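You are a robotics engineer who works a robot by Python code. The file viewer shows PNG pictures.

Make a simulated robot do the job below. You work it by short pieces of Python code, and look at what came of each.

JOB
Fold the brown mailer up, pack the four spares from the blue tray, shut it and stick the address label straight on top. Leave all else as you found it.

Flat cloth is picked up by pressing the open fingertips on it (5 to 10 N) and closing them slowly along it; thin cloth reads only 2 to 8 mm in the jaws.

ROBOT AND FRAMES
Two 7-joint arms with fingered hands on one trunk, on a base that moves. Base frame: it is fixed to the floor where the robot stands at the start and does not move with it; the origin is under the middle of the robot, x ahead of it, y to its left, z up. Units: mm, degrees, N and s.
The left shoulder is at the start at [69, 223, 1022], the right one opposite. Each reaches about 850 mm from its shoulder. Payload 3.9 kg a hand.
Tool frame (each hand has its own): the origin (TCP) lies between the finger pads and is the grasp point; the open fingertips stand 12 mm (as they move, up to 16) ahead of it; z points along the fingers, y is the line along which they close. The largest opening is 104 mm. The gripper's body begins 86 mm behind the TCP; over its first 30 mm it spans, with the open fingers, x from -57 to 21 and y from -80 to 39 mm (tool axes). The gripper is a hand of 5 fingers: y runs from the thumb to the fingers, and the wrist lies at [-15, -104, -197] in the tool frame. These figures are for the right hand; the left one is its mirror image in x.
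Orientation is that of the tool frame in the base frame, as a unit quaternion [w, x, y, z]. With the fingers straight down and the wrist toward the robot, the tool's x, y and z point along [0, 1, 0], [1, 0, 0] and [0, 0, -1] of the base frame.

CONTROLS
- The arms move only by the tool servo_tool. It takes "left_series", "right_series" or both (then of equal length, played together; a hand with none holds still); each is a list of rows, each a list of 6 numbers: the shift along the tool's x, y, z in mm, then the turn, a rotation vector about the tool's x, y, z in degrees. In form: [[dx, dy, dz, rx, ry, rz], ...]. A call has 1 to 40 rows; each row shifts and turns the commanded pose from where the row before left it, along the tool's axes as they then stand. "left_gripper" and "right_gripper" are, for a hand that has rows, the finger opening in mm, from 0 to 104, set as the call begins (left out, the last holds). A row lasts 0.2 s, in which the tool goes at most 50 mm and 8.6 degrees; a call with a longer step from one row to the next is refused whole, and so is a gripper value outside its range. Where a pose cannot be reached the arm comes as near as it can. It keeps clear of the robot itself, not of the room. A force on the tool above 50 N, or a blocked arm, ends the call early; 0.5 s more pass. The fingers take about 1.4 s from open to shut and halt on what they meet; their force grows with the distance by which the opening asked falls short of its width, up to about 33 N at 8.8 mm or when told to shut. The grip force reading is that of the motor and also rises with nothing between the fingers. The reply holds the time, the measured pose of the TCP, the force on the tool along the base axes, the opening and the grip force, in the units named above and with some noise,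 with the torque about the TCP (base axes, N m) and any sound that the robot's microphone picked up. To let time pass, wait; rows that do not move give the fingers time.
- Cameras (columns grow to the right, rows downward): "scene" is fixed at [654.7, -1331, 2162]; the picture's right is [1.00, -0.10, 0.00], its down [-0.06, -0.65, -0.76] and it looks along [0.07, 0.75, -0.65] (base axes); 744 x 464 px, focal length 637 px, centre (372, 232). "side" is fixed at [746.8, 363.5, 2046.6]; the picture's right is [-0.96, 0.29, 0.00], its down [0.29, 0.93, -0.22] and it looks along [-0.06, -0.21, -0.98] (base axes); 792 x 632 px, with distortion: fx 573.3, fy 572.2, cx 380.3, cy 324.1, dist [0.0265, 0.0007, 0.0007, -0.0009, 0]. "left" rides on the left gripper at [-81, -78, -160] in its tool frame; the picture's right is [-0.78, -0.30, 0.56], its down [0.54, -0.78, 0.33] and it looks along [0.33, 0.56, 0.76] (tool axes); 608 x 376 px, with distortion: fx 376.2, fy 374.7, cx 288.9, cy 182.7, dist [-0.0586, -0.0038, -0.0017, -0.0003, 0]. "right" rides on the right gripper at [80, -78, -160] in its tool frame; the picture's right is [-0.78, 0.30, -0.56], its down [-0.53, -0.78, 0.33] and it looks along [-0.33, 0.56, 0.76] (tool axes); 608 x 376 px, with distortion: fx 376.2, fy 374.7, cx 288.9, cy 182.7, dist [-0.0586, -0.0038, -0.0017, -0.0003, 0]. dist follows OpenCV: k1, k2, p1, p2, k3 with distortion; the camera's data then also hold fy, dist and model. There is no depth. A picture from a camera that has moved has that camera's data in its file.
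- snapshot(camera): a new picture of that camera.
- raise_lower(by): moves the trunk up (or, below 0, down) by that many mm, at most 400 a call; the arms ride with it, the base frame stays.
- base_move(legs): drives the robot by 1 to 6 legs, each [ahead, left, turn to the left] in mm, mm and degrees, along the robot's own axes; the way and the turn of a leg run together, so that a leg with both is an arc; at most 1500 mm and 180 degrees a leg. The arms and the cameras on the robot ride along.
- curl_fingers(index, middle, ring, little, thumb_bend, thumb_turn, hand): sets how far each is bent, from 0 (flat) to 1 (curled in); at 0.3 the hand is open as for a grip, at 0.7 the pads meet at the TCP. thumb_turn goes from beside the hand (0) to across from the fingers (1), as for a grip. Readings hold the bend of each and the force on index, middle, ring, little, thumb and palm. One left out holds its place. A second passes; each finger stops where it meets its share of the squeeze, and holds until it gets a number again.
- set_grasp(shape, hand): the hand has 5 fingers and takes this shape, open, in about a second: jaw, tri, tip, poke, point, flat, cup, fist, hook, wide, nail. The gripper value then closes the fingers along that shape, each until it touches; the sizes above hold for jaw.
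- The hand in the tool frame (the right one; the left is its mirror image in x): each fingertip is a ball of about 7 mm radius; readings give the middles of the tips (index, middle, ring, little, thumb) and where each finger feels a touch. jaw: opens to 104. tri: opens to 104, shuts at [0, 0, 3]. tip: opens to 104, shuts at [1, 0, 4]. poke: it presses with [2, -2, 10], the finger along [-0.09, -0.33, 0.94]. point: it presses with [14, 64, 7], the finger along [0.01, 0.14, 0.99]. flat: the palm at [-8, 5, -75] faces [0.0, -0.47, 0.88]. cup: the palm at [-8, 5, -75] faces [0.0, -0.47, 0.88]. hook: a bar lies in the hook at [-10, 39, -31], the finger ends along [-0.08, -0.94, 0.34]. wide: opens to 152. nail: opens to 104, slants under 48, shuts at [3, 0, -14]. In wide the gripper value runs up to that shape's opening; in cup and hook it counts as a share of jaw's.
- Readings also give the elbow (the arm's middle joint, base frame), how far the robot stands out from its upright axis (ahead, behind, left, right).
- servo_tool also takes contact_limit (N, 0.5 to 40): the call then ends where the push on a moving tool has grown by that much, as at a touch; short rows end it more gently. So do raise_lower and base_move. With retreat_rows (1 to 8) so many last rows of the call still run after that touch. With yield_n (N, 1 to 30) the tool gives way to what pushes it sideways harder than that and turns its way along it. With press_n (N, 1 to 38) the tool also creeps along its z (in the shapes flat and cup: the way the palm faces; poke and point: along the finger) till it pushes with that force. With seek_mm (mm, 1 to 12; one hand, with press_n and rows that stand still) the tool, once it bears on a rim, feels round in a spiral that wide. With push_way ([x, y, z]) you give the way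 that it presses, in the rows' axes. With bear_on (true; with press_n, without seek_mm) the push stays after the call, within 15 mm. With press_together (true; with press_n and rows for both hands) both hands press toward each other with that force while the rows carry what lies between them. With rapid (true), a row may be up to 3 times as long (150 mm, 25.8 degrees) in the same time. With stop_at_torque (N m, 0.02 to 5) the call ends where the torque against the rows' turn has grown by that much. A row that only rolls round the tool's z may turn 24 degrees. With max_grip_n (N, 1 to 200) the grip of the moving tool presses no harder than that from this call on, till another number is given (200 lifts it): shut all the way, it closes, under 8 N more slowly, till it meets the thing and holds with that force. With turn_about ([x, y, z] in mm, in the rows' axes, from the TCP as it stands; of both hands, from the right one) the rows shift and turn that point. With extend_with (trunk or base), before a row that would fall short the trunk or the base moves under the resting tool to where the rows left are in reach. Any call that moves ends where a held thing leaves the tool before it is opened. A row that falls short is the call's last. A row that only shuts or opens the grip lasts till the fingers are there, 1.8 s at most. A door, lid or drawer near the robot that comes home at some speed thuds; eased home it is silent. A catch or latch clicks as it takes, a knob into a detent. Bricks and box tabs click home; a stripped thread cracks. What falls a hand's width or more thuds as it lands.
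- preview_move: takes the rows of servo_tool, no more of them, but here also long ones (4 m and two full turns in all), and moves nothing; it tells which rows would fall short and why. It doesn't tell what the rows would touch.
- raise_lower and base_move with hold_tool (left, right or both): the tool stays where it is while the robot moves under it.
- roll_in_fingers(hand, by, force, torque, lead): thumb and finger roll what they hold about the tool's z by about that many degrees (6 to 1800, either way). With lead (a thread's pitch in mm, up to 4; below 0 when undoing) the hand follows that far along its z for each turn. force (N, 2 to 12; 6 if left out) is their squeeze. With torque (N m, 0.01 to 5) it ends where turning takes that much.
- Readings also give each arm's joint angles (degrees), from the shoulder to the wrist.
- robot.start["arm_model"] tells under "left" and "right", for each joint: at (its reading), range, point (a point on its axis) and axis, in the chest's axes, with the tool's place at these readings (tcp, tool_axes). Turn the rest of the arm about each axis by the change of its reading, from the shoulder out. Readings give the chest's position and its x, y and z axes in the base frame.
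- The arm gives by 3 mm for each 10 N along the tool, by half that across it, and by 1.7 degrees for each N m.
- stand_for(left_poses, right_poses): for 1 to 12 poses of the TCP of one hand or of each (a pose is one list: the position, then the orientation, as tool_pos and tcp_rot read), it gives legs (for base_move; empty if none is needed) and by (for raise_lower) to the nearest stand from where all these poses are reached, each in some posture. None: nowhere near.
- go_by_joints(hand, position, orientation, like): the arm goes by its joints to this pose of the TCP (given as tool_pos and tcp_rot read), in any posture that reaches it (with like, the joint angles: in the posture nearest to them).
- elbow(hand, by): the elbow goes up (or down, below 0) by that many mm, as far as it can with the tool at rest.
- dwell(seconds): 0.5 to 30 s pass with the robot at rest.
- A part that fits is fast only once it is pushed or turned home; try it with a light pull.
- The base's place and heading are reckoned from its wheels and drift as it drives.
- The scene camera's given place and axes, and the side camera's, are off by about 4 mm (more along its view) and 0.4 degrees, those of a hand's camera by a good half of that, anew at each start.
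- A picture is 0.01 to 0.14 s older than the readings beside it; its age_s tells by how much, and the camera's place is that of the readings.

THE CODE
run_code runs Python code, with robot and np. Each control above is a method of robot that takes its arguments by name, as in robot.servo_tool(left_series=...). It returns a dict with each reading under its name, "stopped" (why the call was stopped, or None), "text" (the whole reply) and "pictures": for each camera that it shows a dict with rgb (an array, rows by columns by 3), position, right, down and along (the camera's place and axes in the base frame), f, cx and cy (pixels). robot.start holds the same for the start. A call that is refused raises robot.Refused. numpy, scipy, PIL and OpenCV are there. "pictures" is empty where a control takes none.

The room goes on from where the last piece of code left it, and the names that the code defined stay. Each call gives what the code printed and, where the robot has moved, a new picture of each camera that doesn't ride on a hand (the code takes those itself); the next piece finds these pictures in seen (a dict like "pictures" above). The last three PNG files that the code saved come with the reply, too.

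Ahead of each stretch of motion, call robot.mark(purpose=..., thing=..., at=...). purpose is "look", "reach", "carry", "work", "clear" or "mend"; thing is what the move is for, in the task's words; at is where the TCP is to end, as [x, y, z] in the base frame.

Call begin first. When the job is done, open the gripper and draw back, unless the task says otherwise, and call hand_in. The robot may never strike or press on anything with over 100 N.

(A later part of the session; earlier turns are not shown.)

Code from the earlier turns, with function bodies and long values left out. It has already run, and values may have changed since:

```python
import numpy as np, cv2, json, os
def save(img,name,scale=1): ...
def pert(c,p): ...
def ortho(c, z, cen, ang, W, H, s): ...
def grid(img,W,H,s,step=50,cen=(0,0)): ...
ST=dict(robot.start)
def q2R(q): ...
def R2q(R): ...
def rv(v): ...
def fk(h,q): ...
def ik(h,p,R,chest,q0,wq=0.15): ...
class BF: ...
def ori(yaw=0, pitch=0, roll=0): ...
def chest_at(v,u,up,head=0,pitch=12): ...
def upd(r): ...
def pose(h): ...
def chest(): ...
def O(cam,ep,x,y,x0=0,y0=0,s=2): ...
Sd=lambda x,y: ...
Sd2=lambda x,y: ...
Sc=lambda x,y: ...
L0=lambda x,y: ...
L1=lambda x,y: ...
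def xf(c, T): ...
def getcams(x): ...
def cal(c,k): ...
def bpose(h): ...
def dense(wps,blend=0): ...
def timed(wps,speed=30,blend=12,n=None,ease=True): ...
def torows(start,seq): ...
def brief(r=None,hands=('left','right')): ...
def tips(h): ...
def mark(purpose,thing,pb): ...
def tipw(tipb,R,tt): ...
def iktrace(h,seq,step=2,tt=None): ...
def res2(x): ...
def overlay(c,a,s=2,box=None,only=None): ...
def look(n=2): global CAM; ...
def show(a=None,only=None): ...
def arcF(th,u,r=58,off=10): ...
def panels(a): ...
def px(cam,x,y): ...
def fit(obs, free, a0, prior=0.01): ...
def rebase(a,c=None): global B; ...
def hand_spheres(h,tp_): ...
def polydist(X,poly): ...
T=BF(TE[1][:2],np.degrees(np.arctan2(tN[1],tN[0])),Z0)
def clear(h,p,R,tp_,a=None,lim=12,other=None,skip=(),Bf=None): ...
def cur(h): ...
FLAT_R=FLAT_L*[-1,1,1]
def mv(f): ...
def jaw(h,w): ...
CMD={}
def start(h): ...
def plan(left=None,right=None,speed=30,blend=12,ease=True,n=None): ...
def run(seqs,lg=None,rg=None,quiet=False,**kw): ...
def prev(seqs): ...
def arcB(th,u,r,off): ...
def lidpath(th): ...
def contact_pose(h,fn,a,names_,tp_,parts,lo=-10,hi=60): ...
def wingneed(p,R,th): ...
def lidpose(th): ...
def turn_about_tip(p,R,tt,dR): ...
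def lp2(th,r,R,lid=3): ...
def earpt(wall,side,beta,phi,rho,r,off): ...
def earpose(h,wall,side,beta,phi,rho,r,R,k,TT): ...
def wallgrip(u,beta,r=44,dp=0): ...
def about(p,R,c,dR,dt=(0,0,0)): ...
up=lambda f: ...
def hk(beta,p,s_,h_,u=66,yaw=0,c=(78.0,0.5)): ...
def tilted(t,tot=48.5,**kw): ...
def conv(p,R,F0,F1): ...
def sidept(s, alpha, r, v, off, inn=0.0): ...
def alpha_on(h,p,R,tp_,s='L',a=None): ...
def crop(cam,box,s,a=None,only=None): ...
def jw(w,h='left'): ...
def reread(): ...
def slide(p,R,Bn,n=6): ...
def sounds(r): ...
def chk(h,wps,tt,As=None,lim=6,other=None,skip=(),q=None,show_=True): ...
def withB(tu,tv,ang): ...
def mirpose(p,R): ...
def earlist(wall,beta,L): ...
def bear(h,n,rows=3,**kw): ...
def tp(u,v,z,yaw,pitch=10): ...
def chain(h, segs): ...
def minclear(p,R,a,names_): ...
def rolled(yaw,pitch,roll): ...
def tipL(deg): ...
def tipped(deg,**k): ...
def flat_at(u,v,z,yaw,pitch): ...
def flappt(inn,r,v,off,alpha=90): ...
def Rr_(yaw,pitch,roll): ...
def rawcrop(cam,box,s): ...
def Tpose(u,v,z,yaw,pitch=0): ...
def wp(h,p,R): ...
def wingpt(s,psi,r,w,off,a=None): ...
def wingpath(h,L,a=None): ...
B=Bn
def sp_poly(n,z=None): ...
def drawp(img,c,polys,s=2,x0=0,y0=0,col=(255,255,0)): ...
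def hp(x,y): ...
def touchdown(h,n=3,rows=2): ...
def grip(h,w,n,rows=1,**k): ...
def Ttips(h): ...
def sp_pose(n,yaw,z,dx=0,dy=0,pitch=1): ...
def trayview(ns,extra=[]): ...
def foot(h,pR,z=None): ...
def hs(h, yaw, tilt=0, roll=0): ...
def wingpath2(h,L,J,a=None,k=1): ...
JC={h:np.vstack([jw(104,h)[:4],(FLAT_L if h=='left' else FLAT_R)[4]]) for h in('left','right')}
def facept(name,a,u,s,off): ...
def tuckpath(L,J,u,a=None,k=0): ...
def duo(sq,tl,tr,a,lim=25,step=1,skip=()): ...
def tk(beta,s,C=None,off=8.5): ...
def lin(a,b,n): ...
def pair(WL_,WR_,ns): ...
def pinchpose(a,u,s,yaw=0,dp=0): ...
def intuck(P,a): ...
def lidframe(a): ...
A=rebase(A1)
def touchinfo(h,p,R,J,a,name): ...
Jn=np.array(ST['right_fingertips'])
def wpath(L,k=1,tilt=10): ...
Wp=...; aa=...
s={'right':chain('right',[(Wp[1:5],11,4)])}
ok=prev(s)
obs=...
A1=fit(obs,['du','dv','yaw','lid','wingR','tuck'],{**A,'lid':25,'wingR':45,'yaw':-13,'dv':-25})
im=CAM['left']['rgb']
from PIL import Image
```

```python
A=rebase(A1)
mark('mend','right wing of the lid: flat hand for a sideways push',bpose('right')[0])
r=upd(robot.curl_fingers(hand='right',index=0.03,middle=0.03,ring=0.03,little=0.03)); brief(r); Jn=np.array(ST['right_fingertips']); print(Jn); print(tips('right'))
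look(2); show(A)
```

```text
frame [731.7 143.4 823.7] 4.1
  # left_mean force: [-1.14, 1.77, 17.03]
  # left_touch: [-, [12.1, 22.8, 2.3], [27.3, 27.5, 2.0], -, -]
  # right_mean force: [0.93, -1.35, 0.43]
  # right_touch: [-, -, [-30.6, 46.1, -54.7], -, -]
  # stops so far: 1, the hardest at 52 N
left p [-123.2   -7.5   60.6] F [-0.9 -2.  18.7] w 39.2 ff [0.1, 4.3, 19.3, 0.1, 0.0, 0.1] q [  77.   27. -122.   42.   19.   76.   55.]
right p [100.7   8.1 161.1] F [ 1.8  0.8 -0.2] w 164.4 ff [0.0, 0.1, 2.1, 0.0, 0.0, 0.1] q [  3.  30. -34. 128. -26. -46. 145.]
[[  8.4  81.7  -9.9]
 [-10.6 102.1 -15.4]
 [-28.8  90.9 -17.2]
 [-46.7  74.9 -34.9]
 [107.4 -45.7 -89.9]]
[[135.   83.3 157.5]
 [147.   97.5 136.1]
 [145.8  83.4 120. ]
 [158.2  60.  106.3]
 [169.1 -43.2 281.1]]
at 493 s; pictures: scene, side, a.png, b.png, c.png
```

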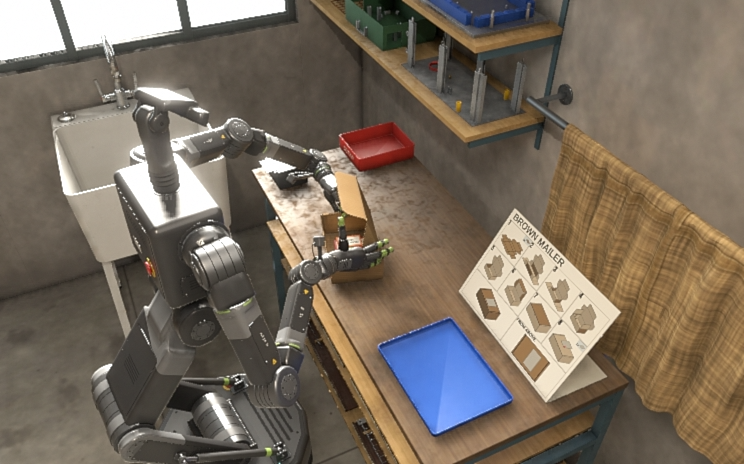

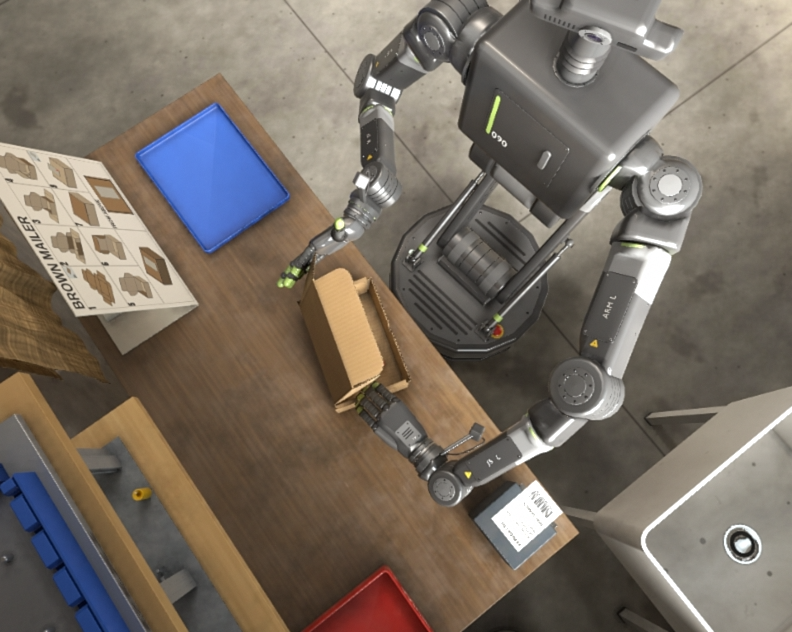

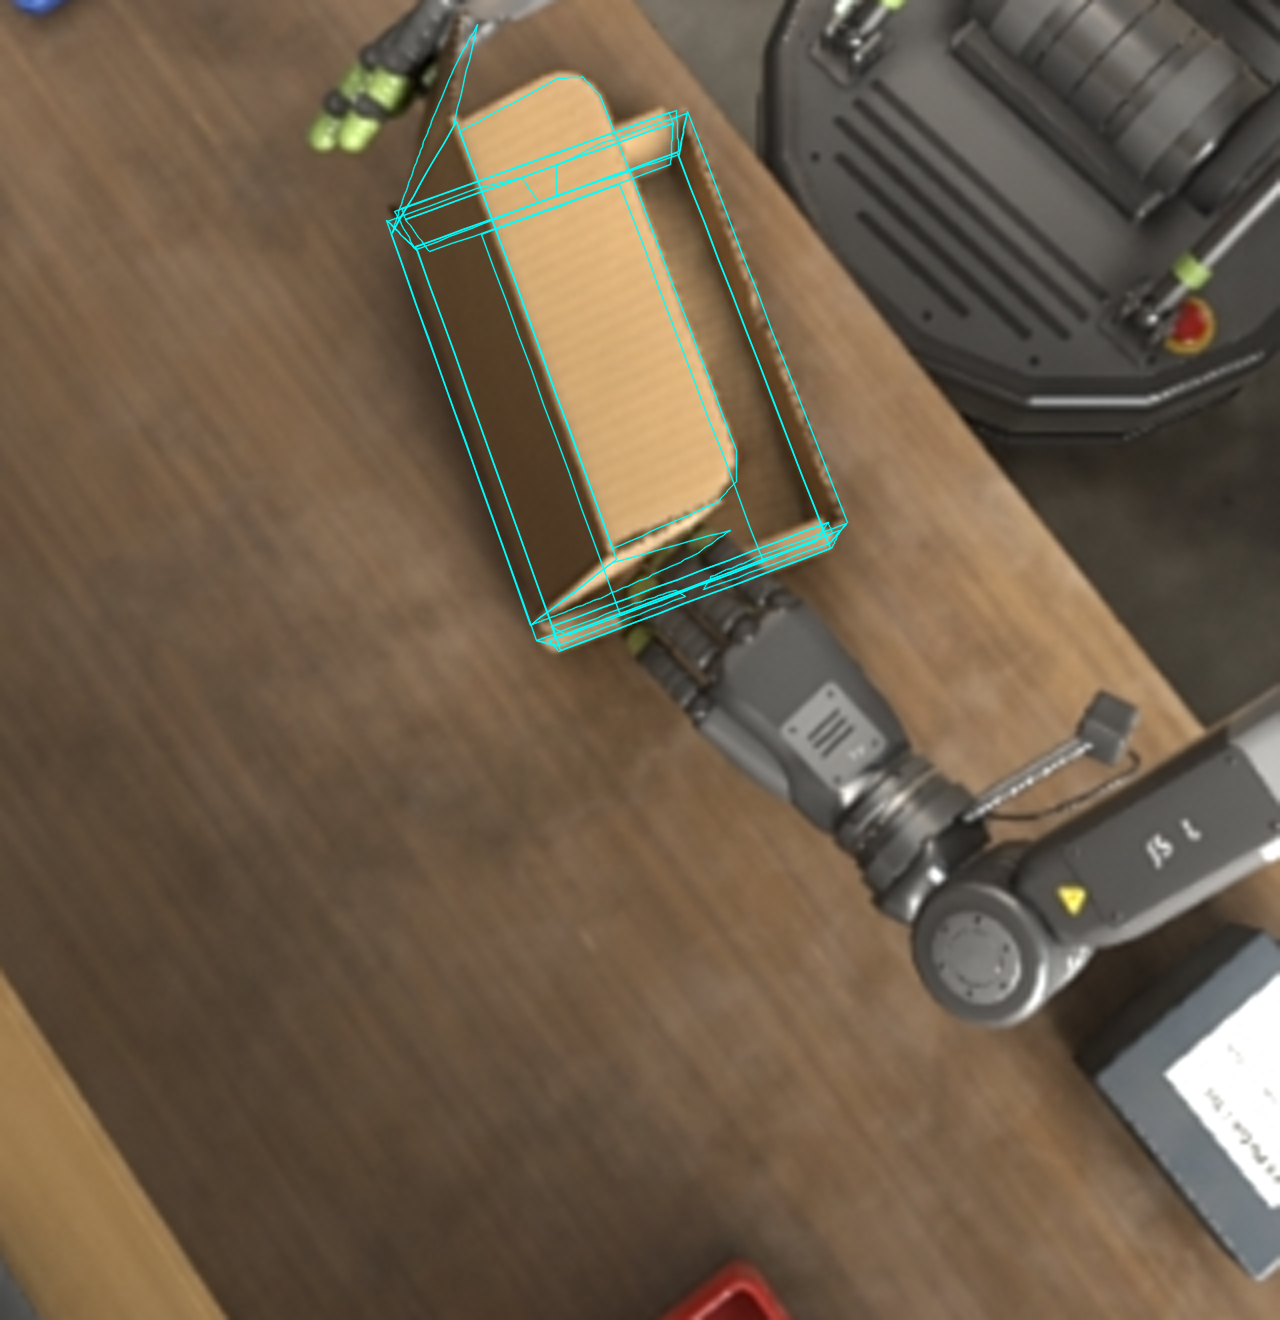

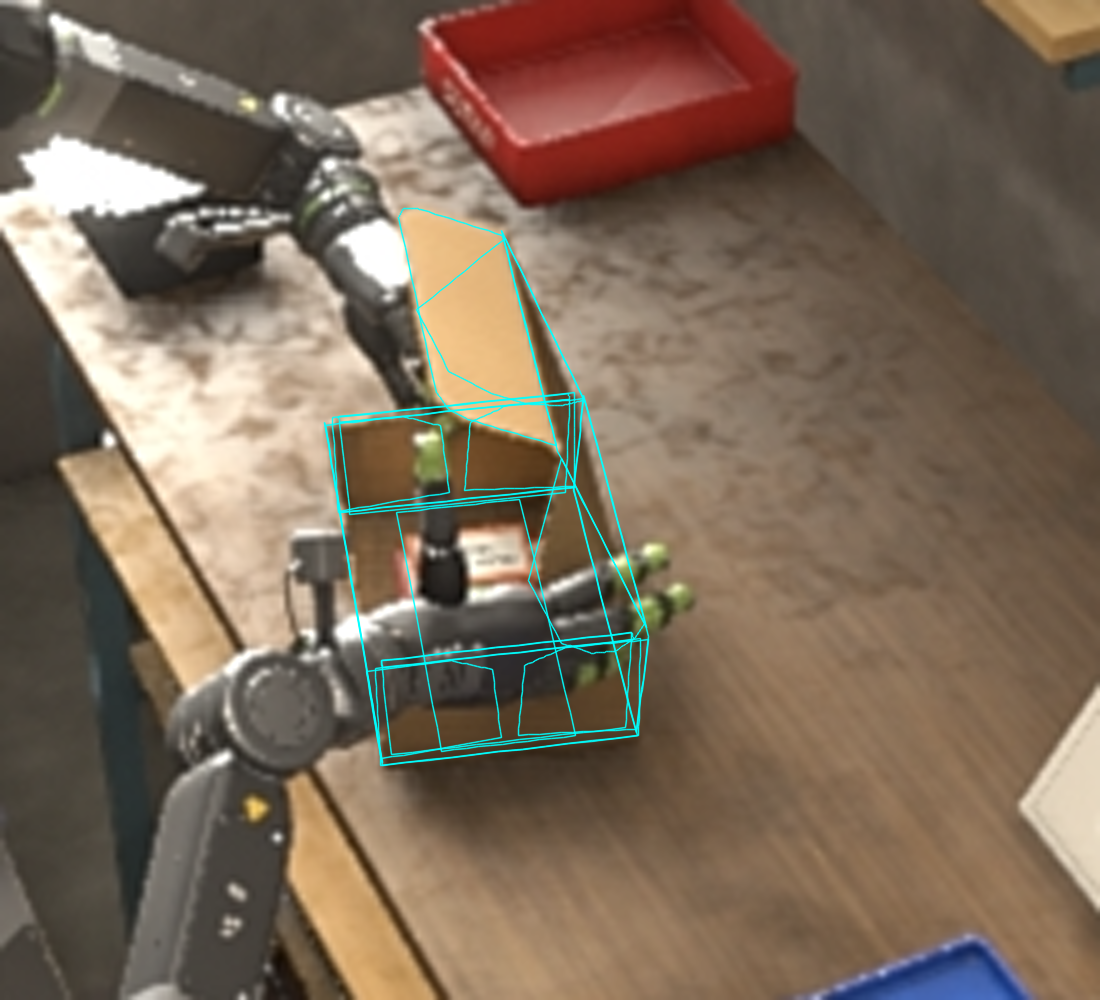

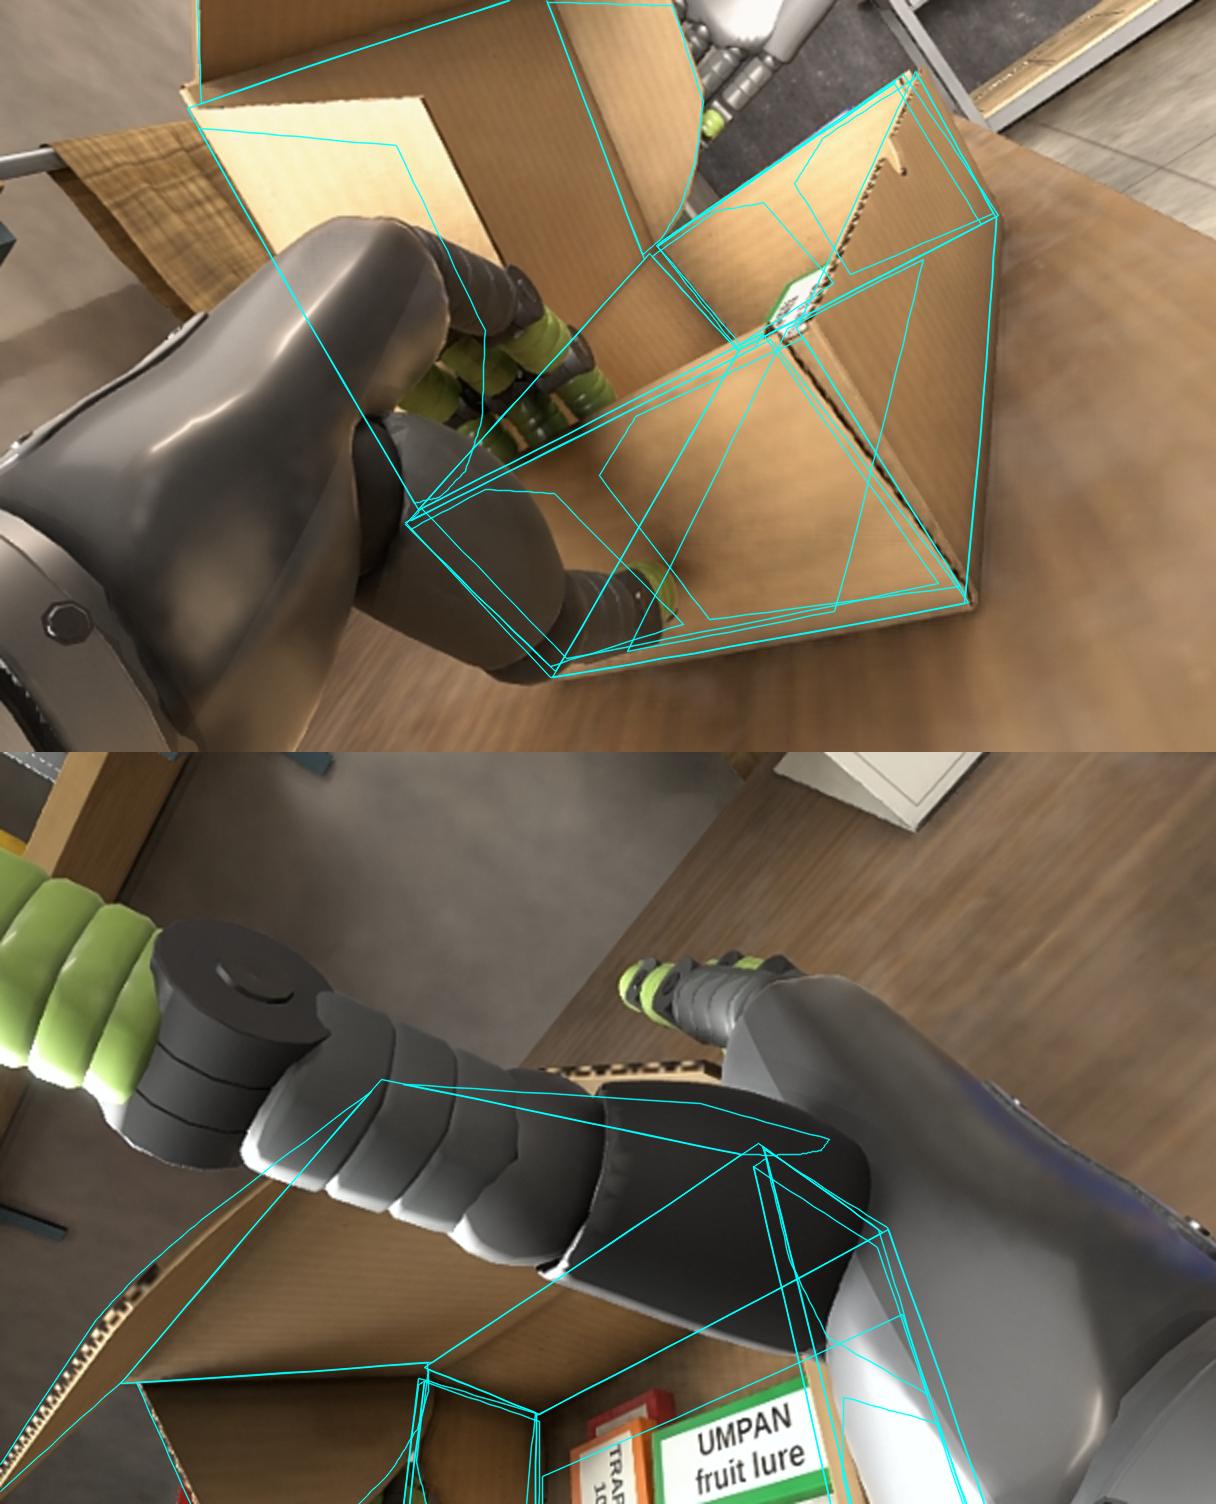

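```python
print(np.array(FLAT_R)); p,R=bpose('right')
Jf=np.array(FLAT_R,float).copy(); Jf[4]=Jn[4]
c=np.array([-30.6,46.1,-54.7]); print('contact',(R@c+p).round(1)); print((Jf@R.T+p).round())
A['wingR']=30
print('edge',wingpt('R',30,65,68.5,0,A).round(1), wingpt('R',30,118,68.5,0,A).round(1))
e0=wingpt('R',30,65,68.5,0,A); W=[];aa=[]
for psi,lid in [(42,21),(55,17),(70,14),(85,12),(100,10)]:
    a_={**A,'lid':lid,'wingR':psi}; e=wingpt('R',psi,65,68.5,0,a_); W.append((p+e-e0,R)); aa.append(a_); print(psi,(e-e0).round(),touchinfo('right',*W[-1],Jf,a_,'wingR'))
q=chk('right',W,Jf,aa,other=cur('left'),lim=12)
```

```text
[[ 12.2  96.1 -25.4]
 [-11.2 106.1 -19.6]
 [-32.   96.5 -24.2]
 [-55.8  74.2 -36.2]
 [ 41.3  55.7 -47.1]]
contact [167.7  29.8 128.2]
[[154.  93. 160.]
 [152. 100. 135.]
 [154.  86. 117.]
 [159.  57.  98.]
 [169. -43. 281.]]
edge [165.9  28.2 126.8] [165.7   9.8 176.5]
42 [-8. -7.  1.] [('little_tip', np.float64(1.5), 'r34 w58'), ('middle', np.float64(2.1), 'r89 w79'), ('ring', np.float64(2.1), 'r68 w79')]
55 [-20. -14.   3.] [('little_tip', np.float64(-1.5), 'r35 w55'), ('little_tip', np.float64(-1.5), 'r30 w46'), ('little', np.float64(0.5), 'r39 w64')]
70 [-36. -19.   5.] [('little_tip', np.float64(-6.9), 'r31 w44'), ('little_tip', np.float64(-5.6), 'r35 w52'), ('little', np.float64(-2.2), 'r39 w61')]
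85 [-53. -21.   7.] [('index', np.float64(-9.4), 'r95 w19'), ('little_tip', np.float64(-9.4), 'r36 w51'), ('middle', np.float64(-9.1), 'r71 w16')]
100 [-71. -18.   9.] [('ring', np.float64(-9.8), 'r59 w41'), ('index', np.float64(-8.8), 'r103 w45'), ('index', np.float64(-8.8), 'r103 w45')]
0 [ 92   1 162] q [ -5  15 -23 128 -18 -40 122] err 0 0 elb [ 475 -322   61] {'little_tip/wingR': 2, 'ring/wingR': 2, 'index/wingR': 2, 'middle/wingR': 2, 'little/wingR': 3, 'palm/wingR': 6}
1 [ 81  -6 164] q [ -6   9 -22 128 -18 -40 116] err 0 0 elb [ 450 -340   56] {'little_tip/wingR': -2, 'little/wingR': 0, 'ring/wingR': 2, 'index/wingR': 2, 'middle/wingR': 2, 'palm/wingR': 8}
2 [ 65 -11 166] q [ -5   7 -25 127 -21 -41 116] err 0 0 elb [ 435 -342   54] {'little_tip/wingR': -7, 'little/wingR': -2, 'ring_tip/wingR': -1, 'ring/wingR': 2, 'index/wingR': 2, 'middle/wingR': 2}
3 [ 47 -13 168] q [ -3   6 -27 125 -24 -42 118] err 0 0 elb [ 423 -335   53] {'index_tip/lid': -9, 'little_tip/wingR': -9, 'index/wingR': -9, 'middle/wingR': -9, 'index_tip/wingR': -9, 'middle_tip/wingR': -9}
4 [ 29 -10 171] q [  0   5 -29 123 -26 -44 120] err 0 0 elb [ 410 -322   53] {'ring/wingR': -10, 'index_tip/lid': -9, 'index/wingR': -9, 'middle/wingR': -8, 'little/wingR': -8, 'little_tip/wingR': -7}
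at 493 s; pictures: none, as the robot has not moved
```

```python
Jf=np.array(FLAT_R,float).copy(); Jf[:4]=Jf[:4]*0.9+JC['right'][:4]*0.1+np.array([0,1.5,1.5]); Jf[4]=Jn[4]; print(Jf.round())
def edgepose(psi,lid,yaw,over,r_=90,tilt=6,k=1,gap=0):
    a_={**A,'lid':lid,'wingR':psi}; R=hs('right',yaw,tilt,0); ax=R@np.array([0,0.88,0.47])/0.9976; nn=R@np.array([0,-0.47,0.88])/0.9976
    e=wingpt('R',psi,r_,68.5,0,a_)
    w,off=contact_pose('right',lambda off:tipw(e+ax*over-nn*off,R,Jf[k]),a_,['wingR'],Jf,['index','middle','ring','little','palm'],lo=-10,hi=70)
    w=(w[0]-nn*gap,w[1]); print(psi,'off',off,w[0].round(),touchinfo('right',*w,Jf,a_,'wingR')); return w,a_
L=[(22,22,86,26),(40,19,88,26),(58,16,90,25),(75,14,92,23),(92,12,92,20)]
Wp,aa=zip(*[edgepose(*l) for l in L]); Wp=list(Wp); aa=list(aa)
q=chk('right',Wp,Jf,aa,other=cur('left'),lim=12)
p,R=bpose('right')
s={'right':chain('right',[([(p+[9,-2,0],R),(Wp[0][0]+[4,0,0],Wp[0][1])],20,5),(Wp,11,4)])}; print(len(s['right'])); prev(s)
```

```text
[[ 12.  94. -21.]
 [-11. 103. -16.]
 [-31.  94. -20.]
 [-54.  74. -33.]
 [107. -46. -90.]]
22 off 6.0 [118. -28. 173.] [('ring_tip', np.float64(-0.2), 'r65 w70'), ('ring_tip', np.float64(0.3), 'r69 w78'), ('index', np.float64(2.9), 'r112 w79')]
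40 off 5.5 [104. -40. 171.] [('ring_tip', np.float64(-0.2), 'r69 w76'), ('ring_tip', np.float64(0.6), 'r65 w67'), ('index', np.float64(1.8), 'r112 w76')]
58 off 5.5 [ 86. -48. 172.] [('ring_tip', np.float64(-0.0), 'r69 w74'), ('ring_tip', np.float64(0.1), 'r66 w64'), ('index', np.float64(1.3), 'r113 w74')]
75 off 7.0 [ 67. -54. 173.] [('ring_tip', np.float64(-0.2), 'r67 w63'), ('ring_tip', np.float64(1.8), 'r70 w74'), ('index_tip', np.float64(2.6), 'r111 w64')]
92 off 9.0 [ 49. -56. 176.] [('ring_tip', np.float64(-0.1), 'r68 w63'), ('middle_tip', np.float64(0.0), 'r85 w49'), ('index_tip', np.float64(0.3), 'r110 w54')]
0 [118 -28 173] q [-14  11 -24 134 -35 -39 127] err 0 0 elb [ 476 -377   63] {'ring_tip/wingR': 0, 'index/wingR': 3, 'index_tip/wingR': 3, 'middle/wingR': 4, 'middle_tip/wingR': 5, 'ring/wingR': 7}
1 [104 -40 171] q [-15   5 -26 133 -42 -38 127] err 0 0 elb [ 450 -401   62] {'ring_tip/wingR': 0, 'index/wingR': 2, 'index_tip/wingR': 2, 'middle/wingR': 4, 'middle_tip/wingR': 4, 'ring/wingR': 6}
2 [ 86 -48 172] q [-14   3 -32 131 -51 -42 132] err 0 0 elb [ 436 -400   60] {'ring_tip/wingR': 0, 'index/wingR': 1, 'index_tip/wingR': 2, 'middle/wingR': 4, 'middle_tip/wingR': 4, 'ring/wingR': 7}
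3 [ 67 -54 173] q [-11   3 -37 128 -58 -48 137] err 0 0 elb [ 424 -385   56] {'ring_tip/wingR': 0, 'index/wingR': 3, 'index_tip/wingR': 3, 'middle_tip/wingR': 4, 'middle/wingR': 5, 'ring/wingR': 9}
4 [ 49 -56 176] q [ -7   2 -41 126 -59 -51 139] err 0 0 elb [ 413 -369   54] {'ring_tip/wingR': 0, 'index_tip/wingR': 0, 'middle_tip/wingR': 0, 'index/wingR': 6, 'middle/wingR': 7, 'ring/wingR': 12}
15
every row is in reach
at 493 s; pictures: scene, side
```

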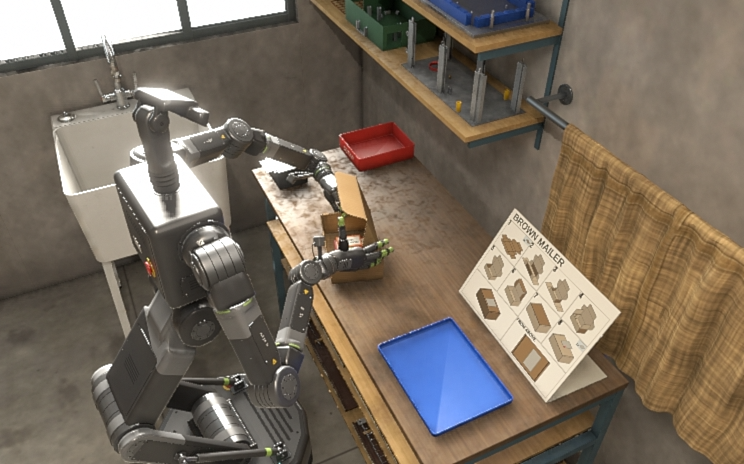

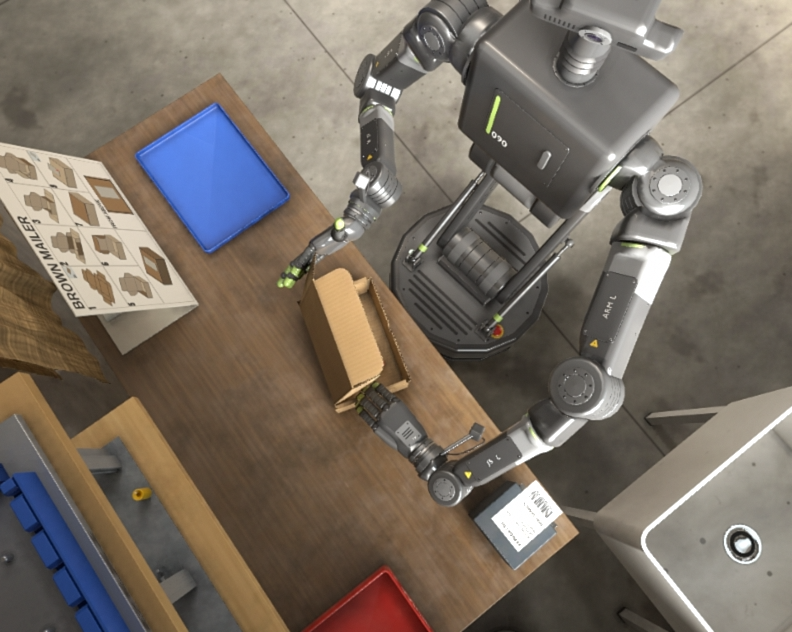

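```python
L=[(22,22,86,31),(40,19,88,31),(58,16,90,30),(75,14,92,27),(92,12,92,22)]
Wp,aa=zip(*[edgepose(*l) for l in L]); Wp=list(Wp); aa=list(aa)
CMD.pop('right',None); p,R=bpose('right')
mark('work','right wing of the lid: fold it in',Wp[-1][0])
s={'right':chain('right',[([(p+[9,-2,0],R),(Wp[0][0]+[3,0,0],Wp[0][1])],14,5),(Wp[1:3],8,4)])}; print(len(s['right']))
r=run(s); brief(None,['left']); look(1); show(aa[2])
```

```text
22 off 5.5 [117. -23. 173.] [('ring_tip', np.float64(-0.2), 'r67 w76'), ('ring_tip', np.float64(3.5), 'r63 w68'), ('ring', np.float64(4.3), 'r71 w84')]
40 off 5.0 [103. -35. 171.] [('ring_tip', np.float64(-0.1), 'r67 w73'), ('index', np.float64(3.2), 'r111 w72'), ('ring', np.float64(3.6), 'r71 w82')]
58 off 4.5 [ 85. -43. 171.] [('ring_tip', np.float64(-0.3), 'r68 w70'), ('index', np.float64(1.6), 'r111 w70'), ('ring_tip', np.float64(1.7), 'r65 w59')]
75 off 5.5 [ 65. -50. 173.] [('ring_tip', np.float64(-0.5), 'r66 w59'), ('ring_tip', np.float64(0.2), 'r69 w70'), ('index', np.float64(1.3), 'r112 w70')]
92 off 9.0 [ 49. -54. 176.] [('ring_tip', np.float64(-0.1), 'r67 w61'), ('middle_tip', np.float64(0.0), 'r85 w47'), ('index_tip', np.float64(0.3), 'r110 w52')]
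14
  # left_touch: [-, [12.1, 51.7, -16.2], [28.2, 26.1, 4.4], -, -]
  # right_touch: [-, -, [-29.6, 75.6, -30.0], -, -]
  # right joints allow a turn about the tool's z of: [80.0, -290.0]
  # stops so far: 1, the hardest at 52 N
right p [ 85.1 -42.1 173. ] F [1.8 0.2 0.4] w 167.1 ff [0.0, 0.1, 1.6, 0.0, 0.1, 0.0] q [ -5.  15. -40. 131. -52. -54. 143.]
left p [-122.    -8.3   61.8] F [ 0.5 -0.9 19.5] w 39.2 ff [0.1, 1.1, 21.7, 0.0, 0.0, 0.1] q [  77.   27. -122.   42.   19.   77.   55.]
at 497 s; pictures: scene, side, a.png, b.png, c.png
```

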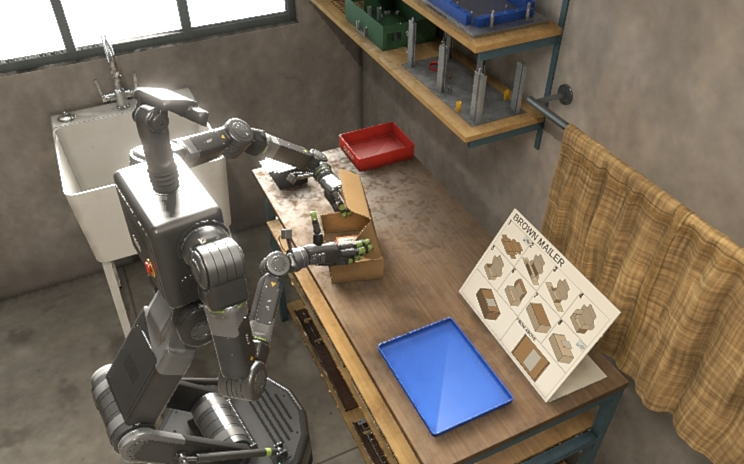

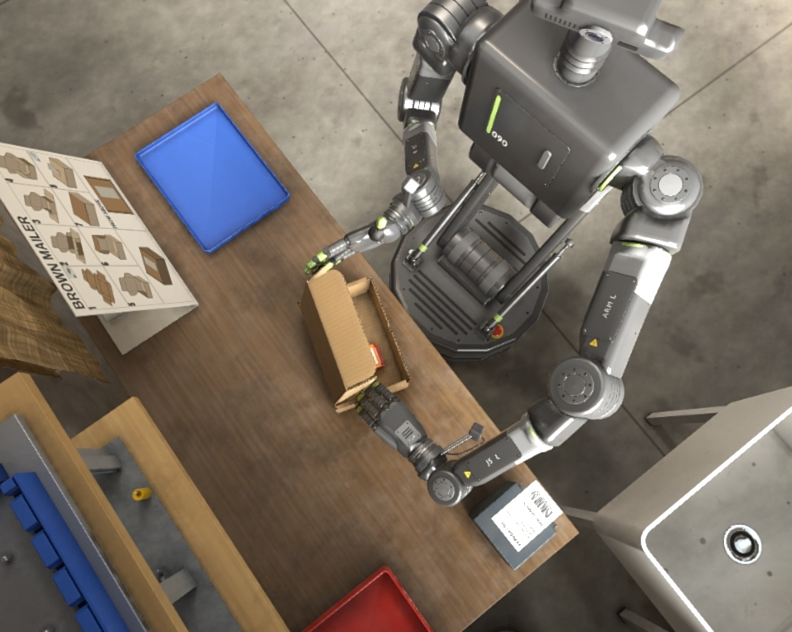

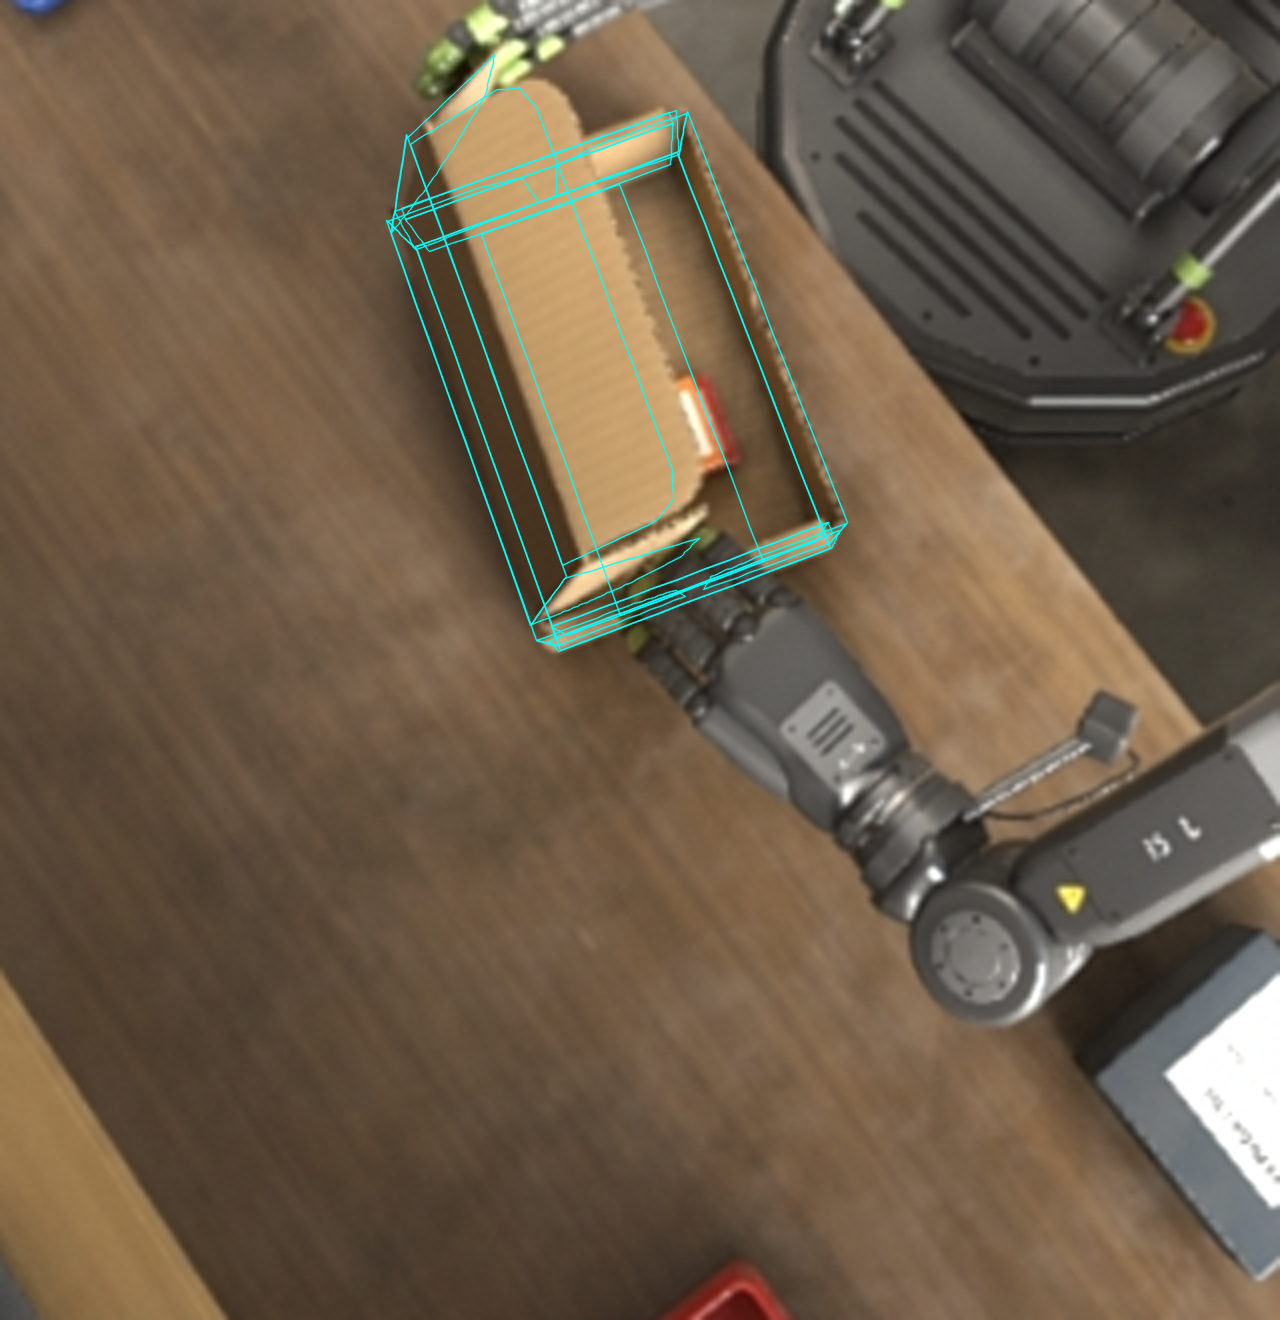

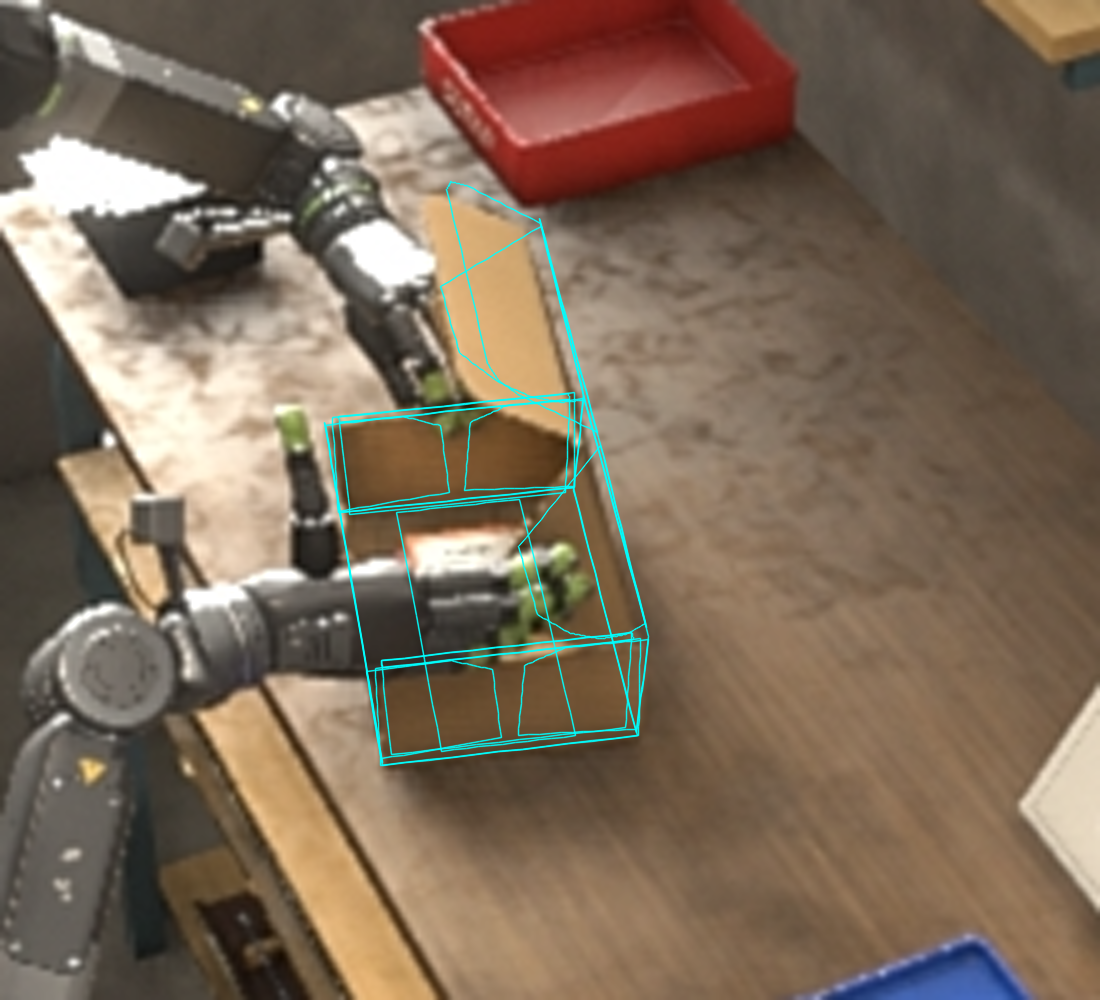

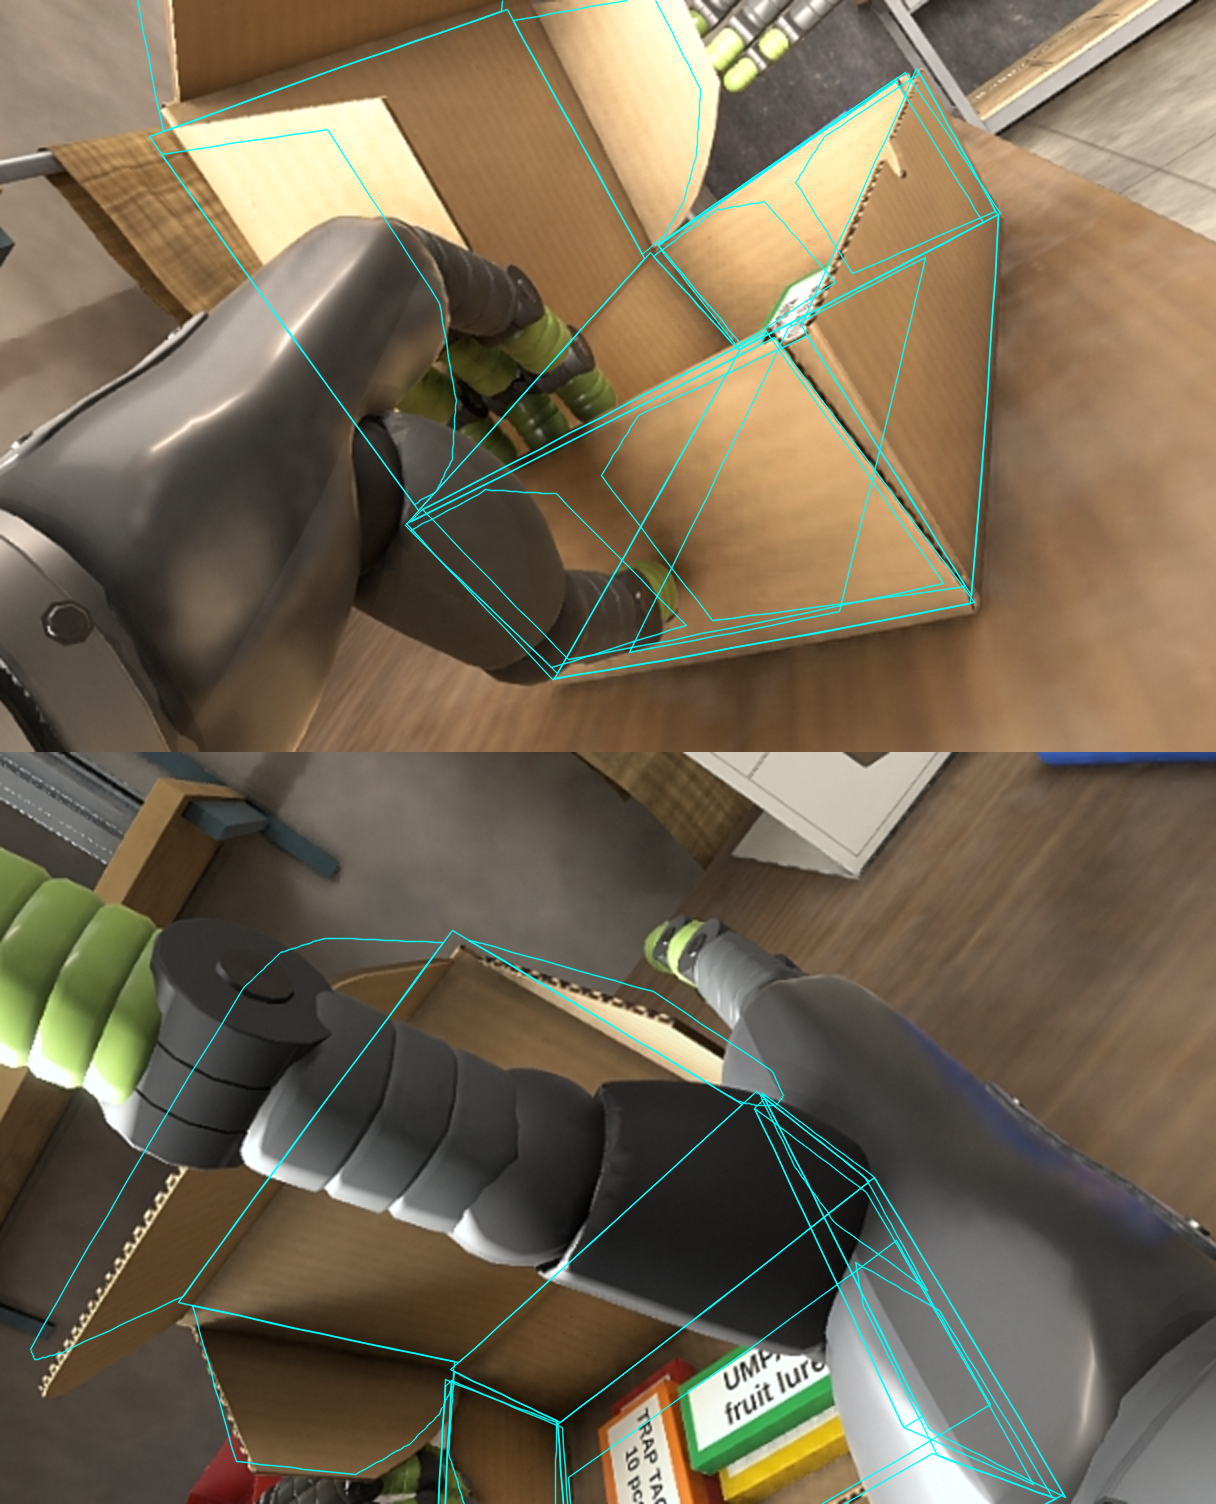

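```python
Jf=np.array(ST['right_fingertips']); print(Jf); Jn=Jf; A['tuck']=48
W1,a1=zip(*[edgepose(*l) for l in [(75,18,92,28),(92,16,92,23)]])
W2,a2=wpath([(108,15,91,0,84,48),(125,13,89,0,84,49),(148,9,86,0,84,50),(171,4,84,0,84,51)],tilt=6)
Wp=list(W1)+W2; aa=list(a1)+a2
q=chk('right',Wp,Jf,aa,other=cur('left'),lim=14)
s={'right':chain('right',[(Wp[:4],10,4)])}; print(len(s['right']))
if prev(s):
    r=run(s); brief(None,['left']); look(1); show(aa[3])
```

```text
[[ 10.8  94.4 -21.9]
 [-10.7 102.2 -16.3]
 [-29.2  94.9 -19.3]
 [-46.7  74.9 -34.9]
 [107.4 -45.7 -89.9]]
75 off 6.5 [ 66. -53. 167.] [('ring_tip', np.float64(-0.1), 'r69 w68'), ('ring_tip', np.float64(0.3), 'r66 w58'), ('ring', np.float64(3.2), 'r73 w79')]
92 off 9.5 [ 49. -58. 169.] [('ring_tip', np.float64(-0.2), 'r68 w59'), ('middle_tip', np.float64(0.5), 'r83 w47'), ('index_tip', np.float64(1.7), 'r107 w49')]
108 off 9.0 [ 36. -59. 171.] [('middle_tip', np.float64(-0.0), 'r84 w48'), ('index_tip', np.float64(2.1), 'r107 w51'), ('ring_tip', np.float64(2.9), 'r68 w60')]
125 off 9.0 [ 25. -56. 173.] [('middle_tip', np.float64(-0.0), 'r84 w49'), ('index_tip', np.float64(3.5), 'r107 w51'), ('ring_tip', np.float64(6.4), 'r68 w59')]
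148 off 8.5 [ 12. -42. 178.] [('middle_tip', np.float64(-0.5), 'r84 w50'), ('index_tip', np.float64(5.1), 'r107 w51'), ('ring_tip', np.float64(8.8), 'r67 w56')]
171 off 9.0 [  4. -20. 181.] [('middle_tip', np.float64(-0.0), 'r84 w51'), ('index_tip', np.float64(7.6), 'r106 w50'), ('ring_tip', np.float64(9.4), 'r66 w52')]
0 [ 66 -53 167] q [ -9   5 -38 127 -59 -49 141] err 0 0 elb [ 433 -374   56] {'ring_tip/wingR': 0, 'ring/wingR': 3, 'index/wingR': 4, 'index_tip/wingR': 4, 'middle_tip/wingR': 5, 'middle/wingR': 7}
1 [ 49 -58 169] q [ -8   3 -41 125 -60 -51 141] err 0 0 elb [ 417 -371   55] {'ring_tip/wingR': 0, 'middle_tip/wingR': 1, 'index_tip/wingR': 2, 'index/wingR': 6, 'ring/wingR': 8, 'middle/wingR': 9}
2 [ 36 -59 171] q [ -6   2 -42 124 -60 -51 141] err 0 0 elb [ 410 -363   54] {'middle_tip/wingR': 0, 'index_tip/wingR': 2, 'ring_tip/wingR': 3, 'index/wingR': 12, 'middle/wingR': 13}
3 [ 25 -56 173] q [ -4   2 -42 123 -57 -51 139] err 0 0 elb [ 404 -353   53] {'middle_tip/wingR': 0, 'index_tip/wingR': 3, 'ring_tip/wingR': 6}
4 [ 12 -42 178] q [  0   2 -40 122 -50 -49 135] err 0 0 elb [ 397 -335   53] {'middle_tip/wingR': 0, 'index_tip/wingR': 5, 'ring_tip/wingR': 9}
5 [  4 -20 181] q [  3   2 -37 119 -43 -47 132] err 0 0 elb [ 390 -316   54] {'middle_tip/wingR': 0, 'middle_tip/lid': 8, 'index_tip/wingR': 8, 'ring_tip/wingR': 9}
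9
every row is in reach
  # left_touch: [-, -, [27.1, 25.8, 4.5], -, -]
  # right_touch: [-, [-9.3, 103.3, -11.0], -, -, -]
  # right joints allow a turn about the tool's z of: [30.0, -360.0]
  # stops so far: 1, the hardest at 52 N
right p [ 24.4 -55.  174.8] F [ 2.5 -0.7 -0.1] w 166.8 ff [0.1, 2.3, 0.0, 0.0, 0.1, 0.0] q [ -1.   5. -44. 123. -57. -55. 142.]
left p [-123.6   -8.1   61.6] F [-0.  -0.1 19.1] w 38.7 ff [0.0, 0.5, 21.0, 0.0, 0.0, 0.0] q [  77.   27. -122.   42.   19.   77.   56.]
at 500 s; pictures: scene, side, a.png, b.png, c.png
```

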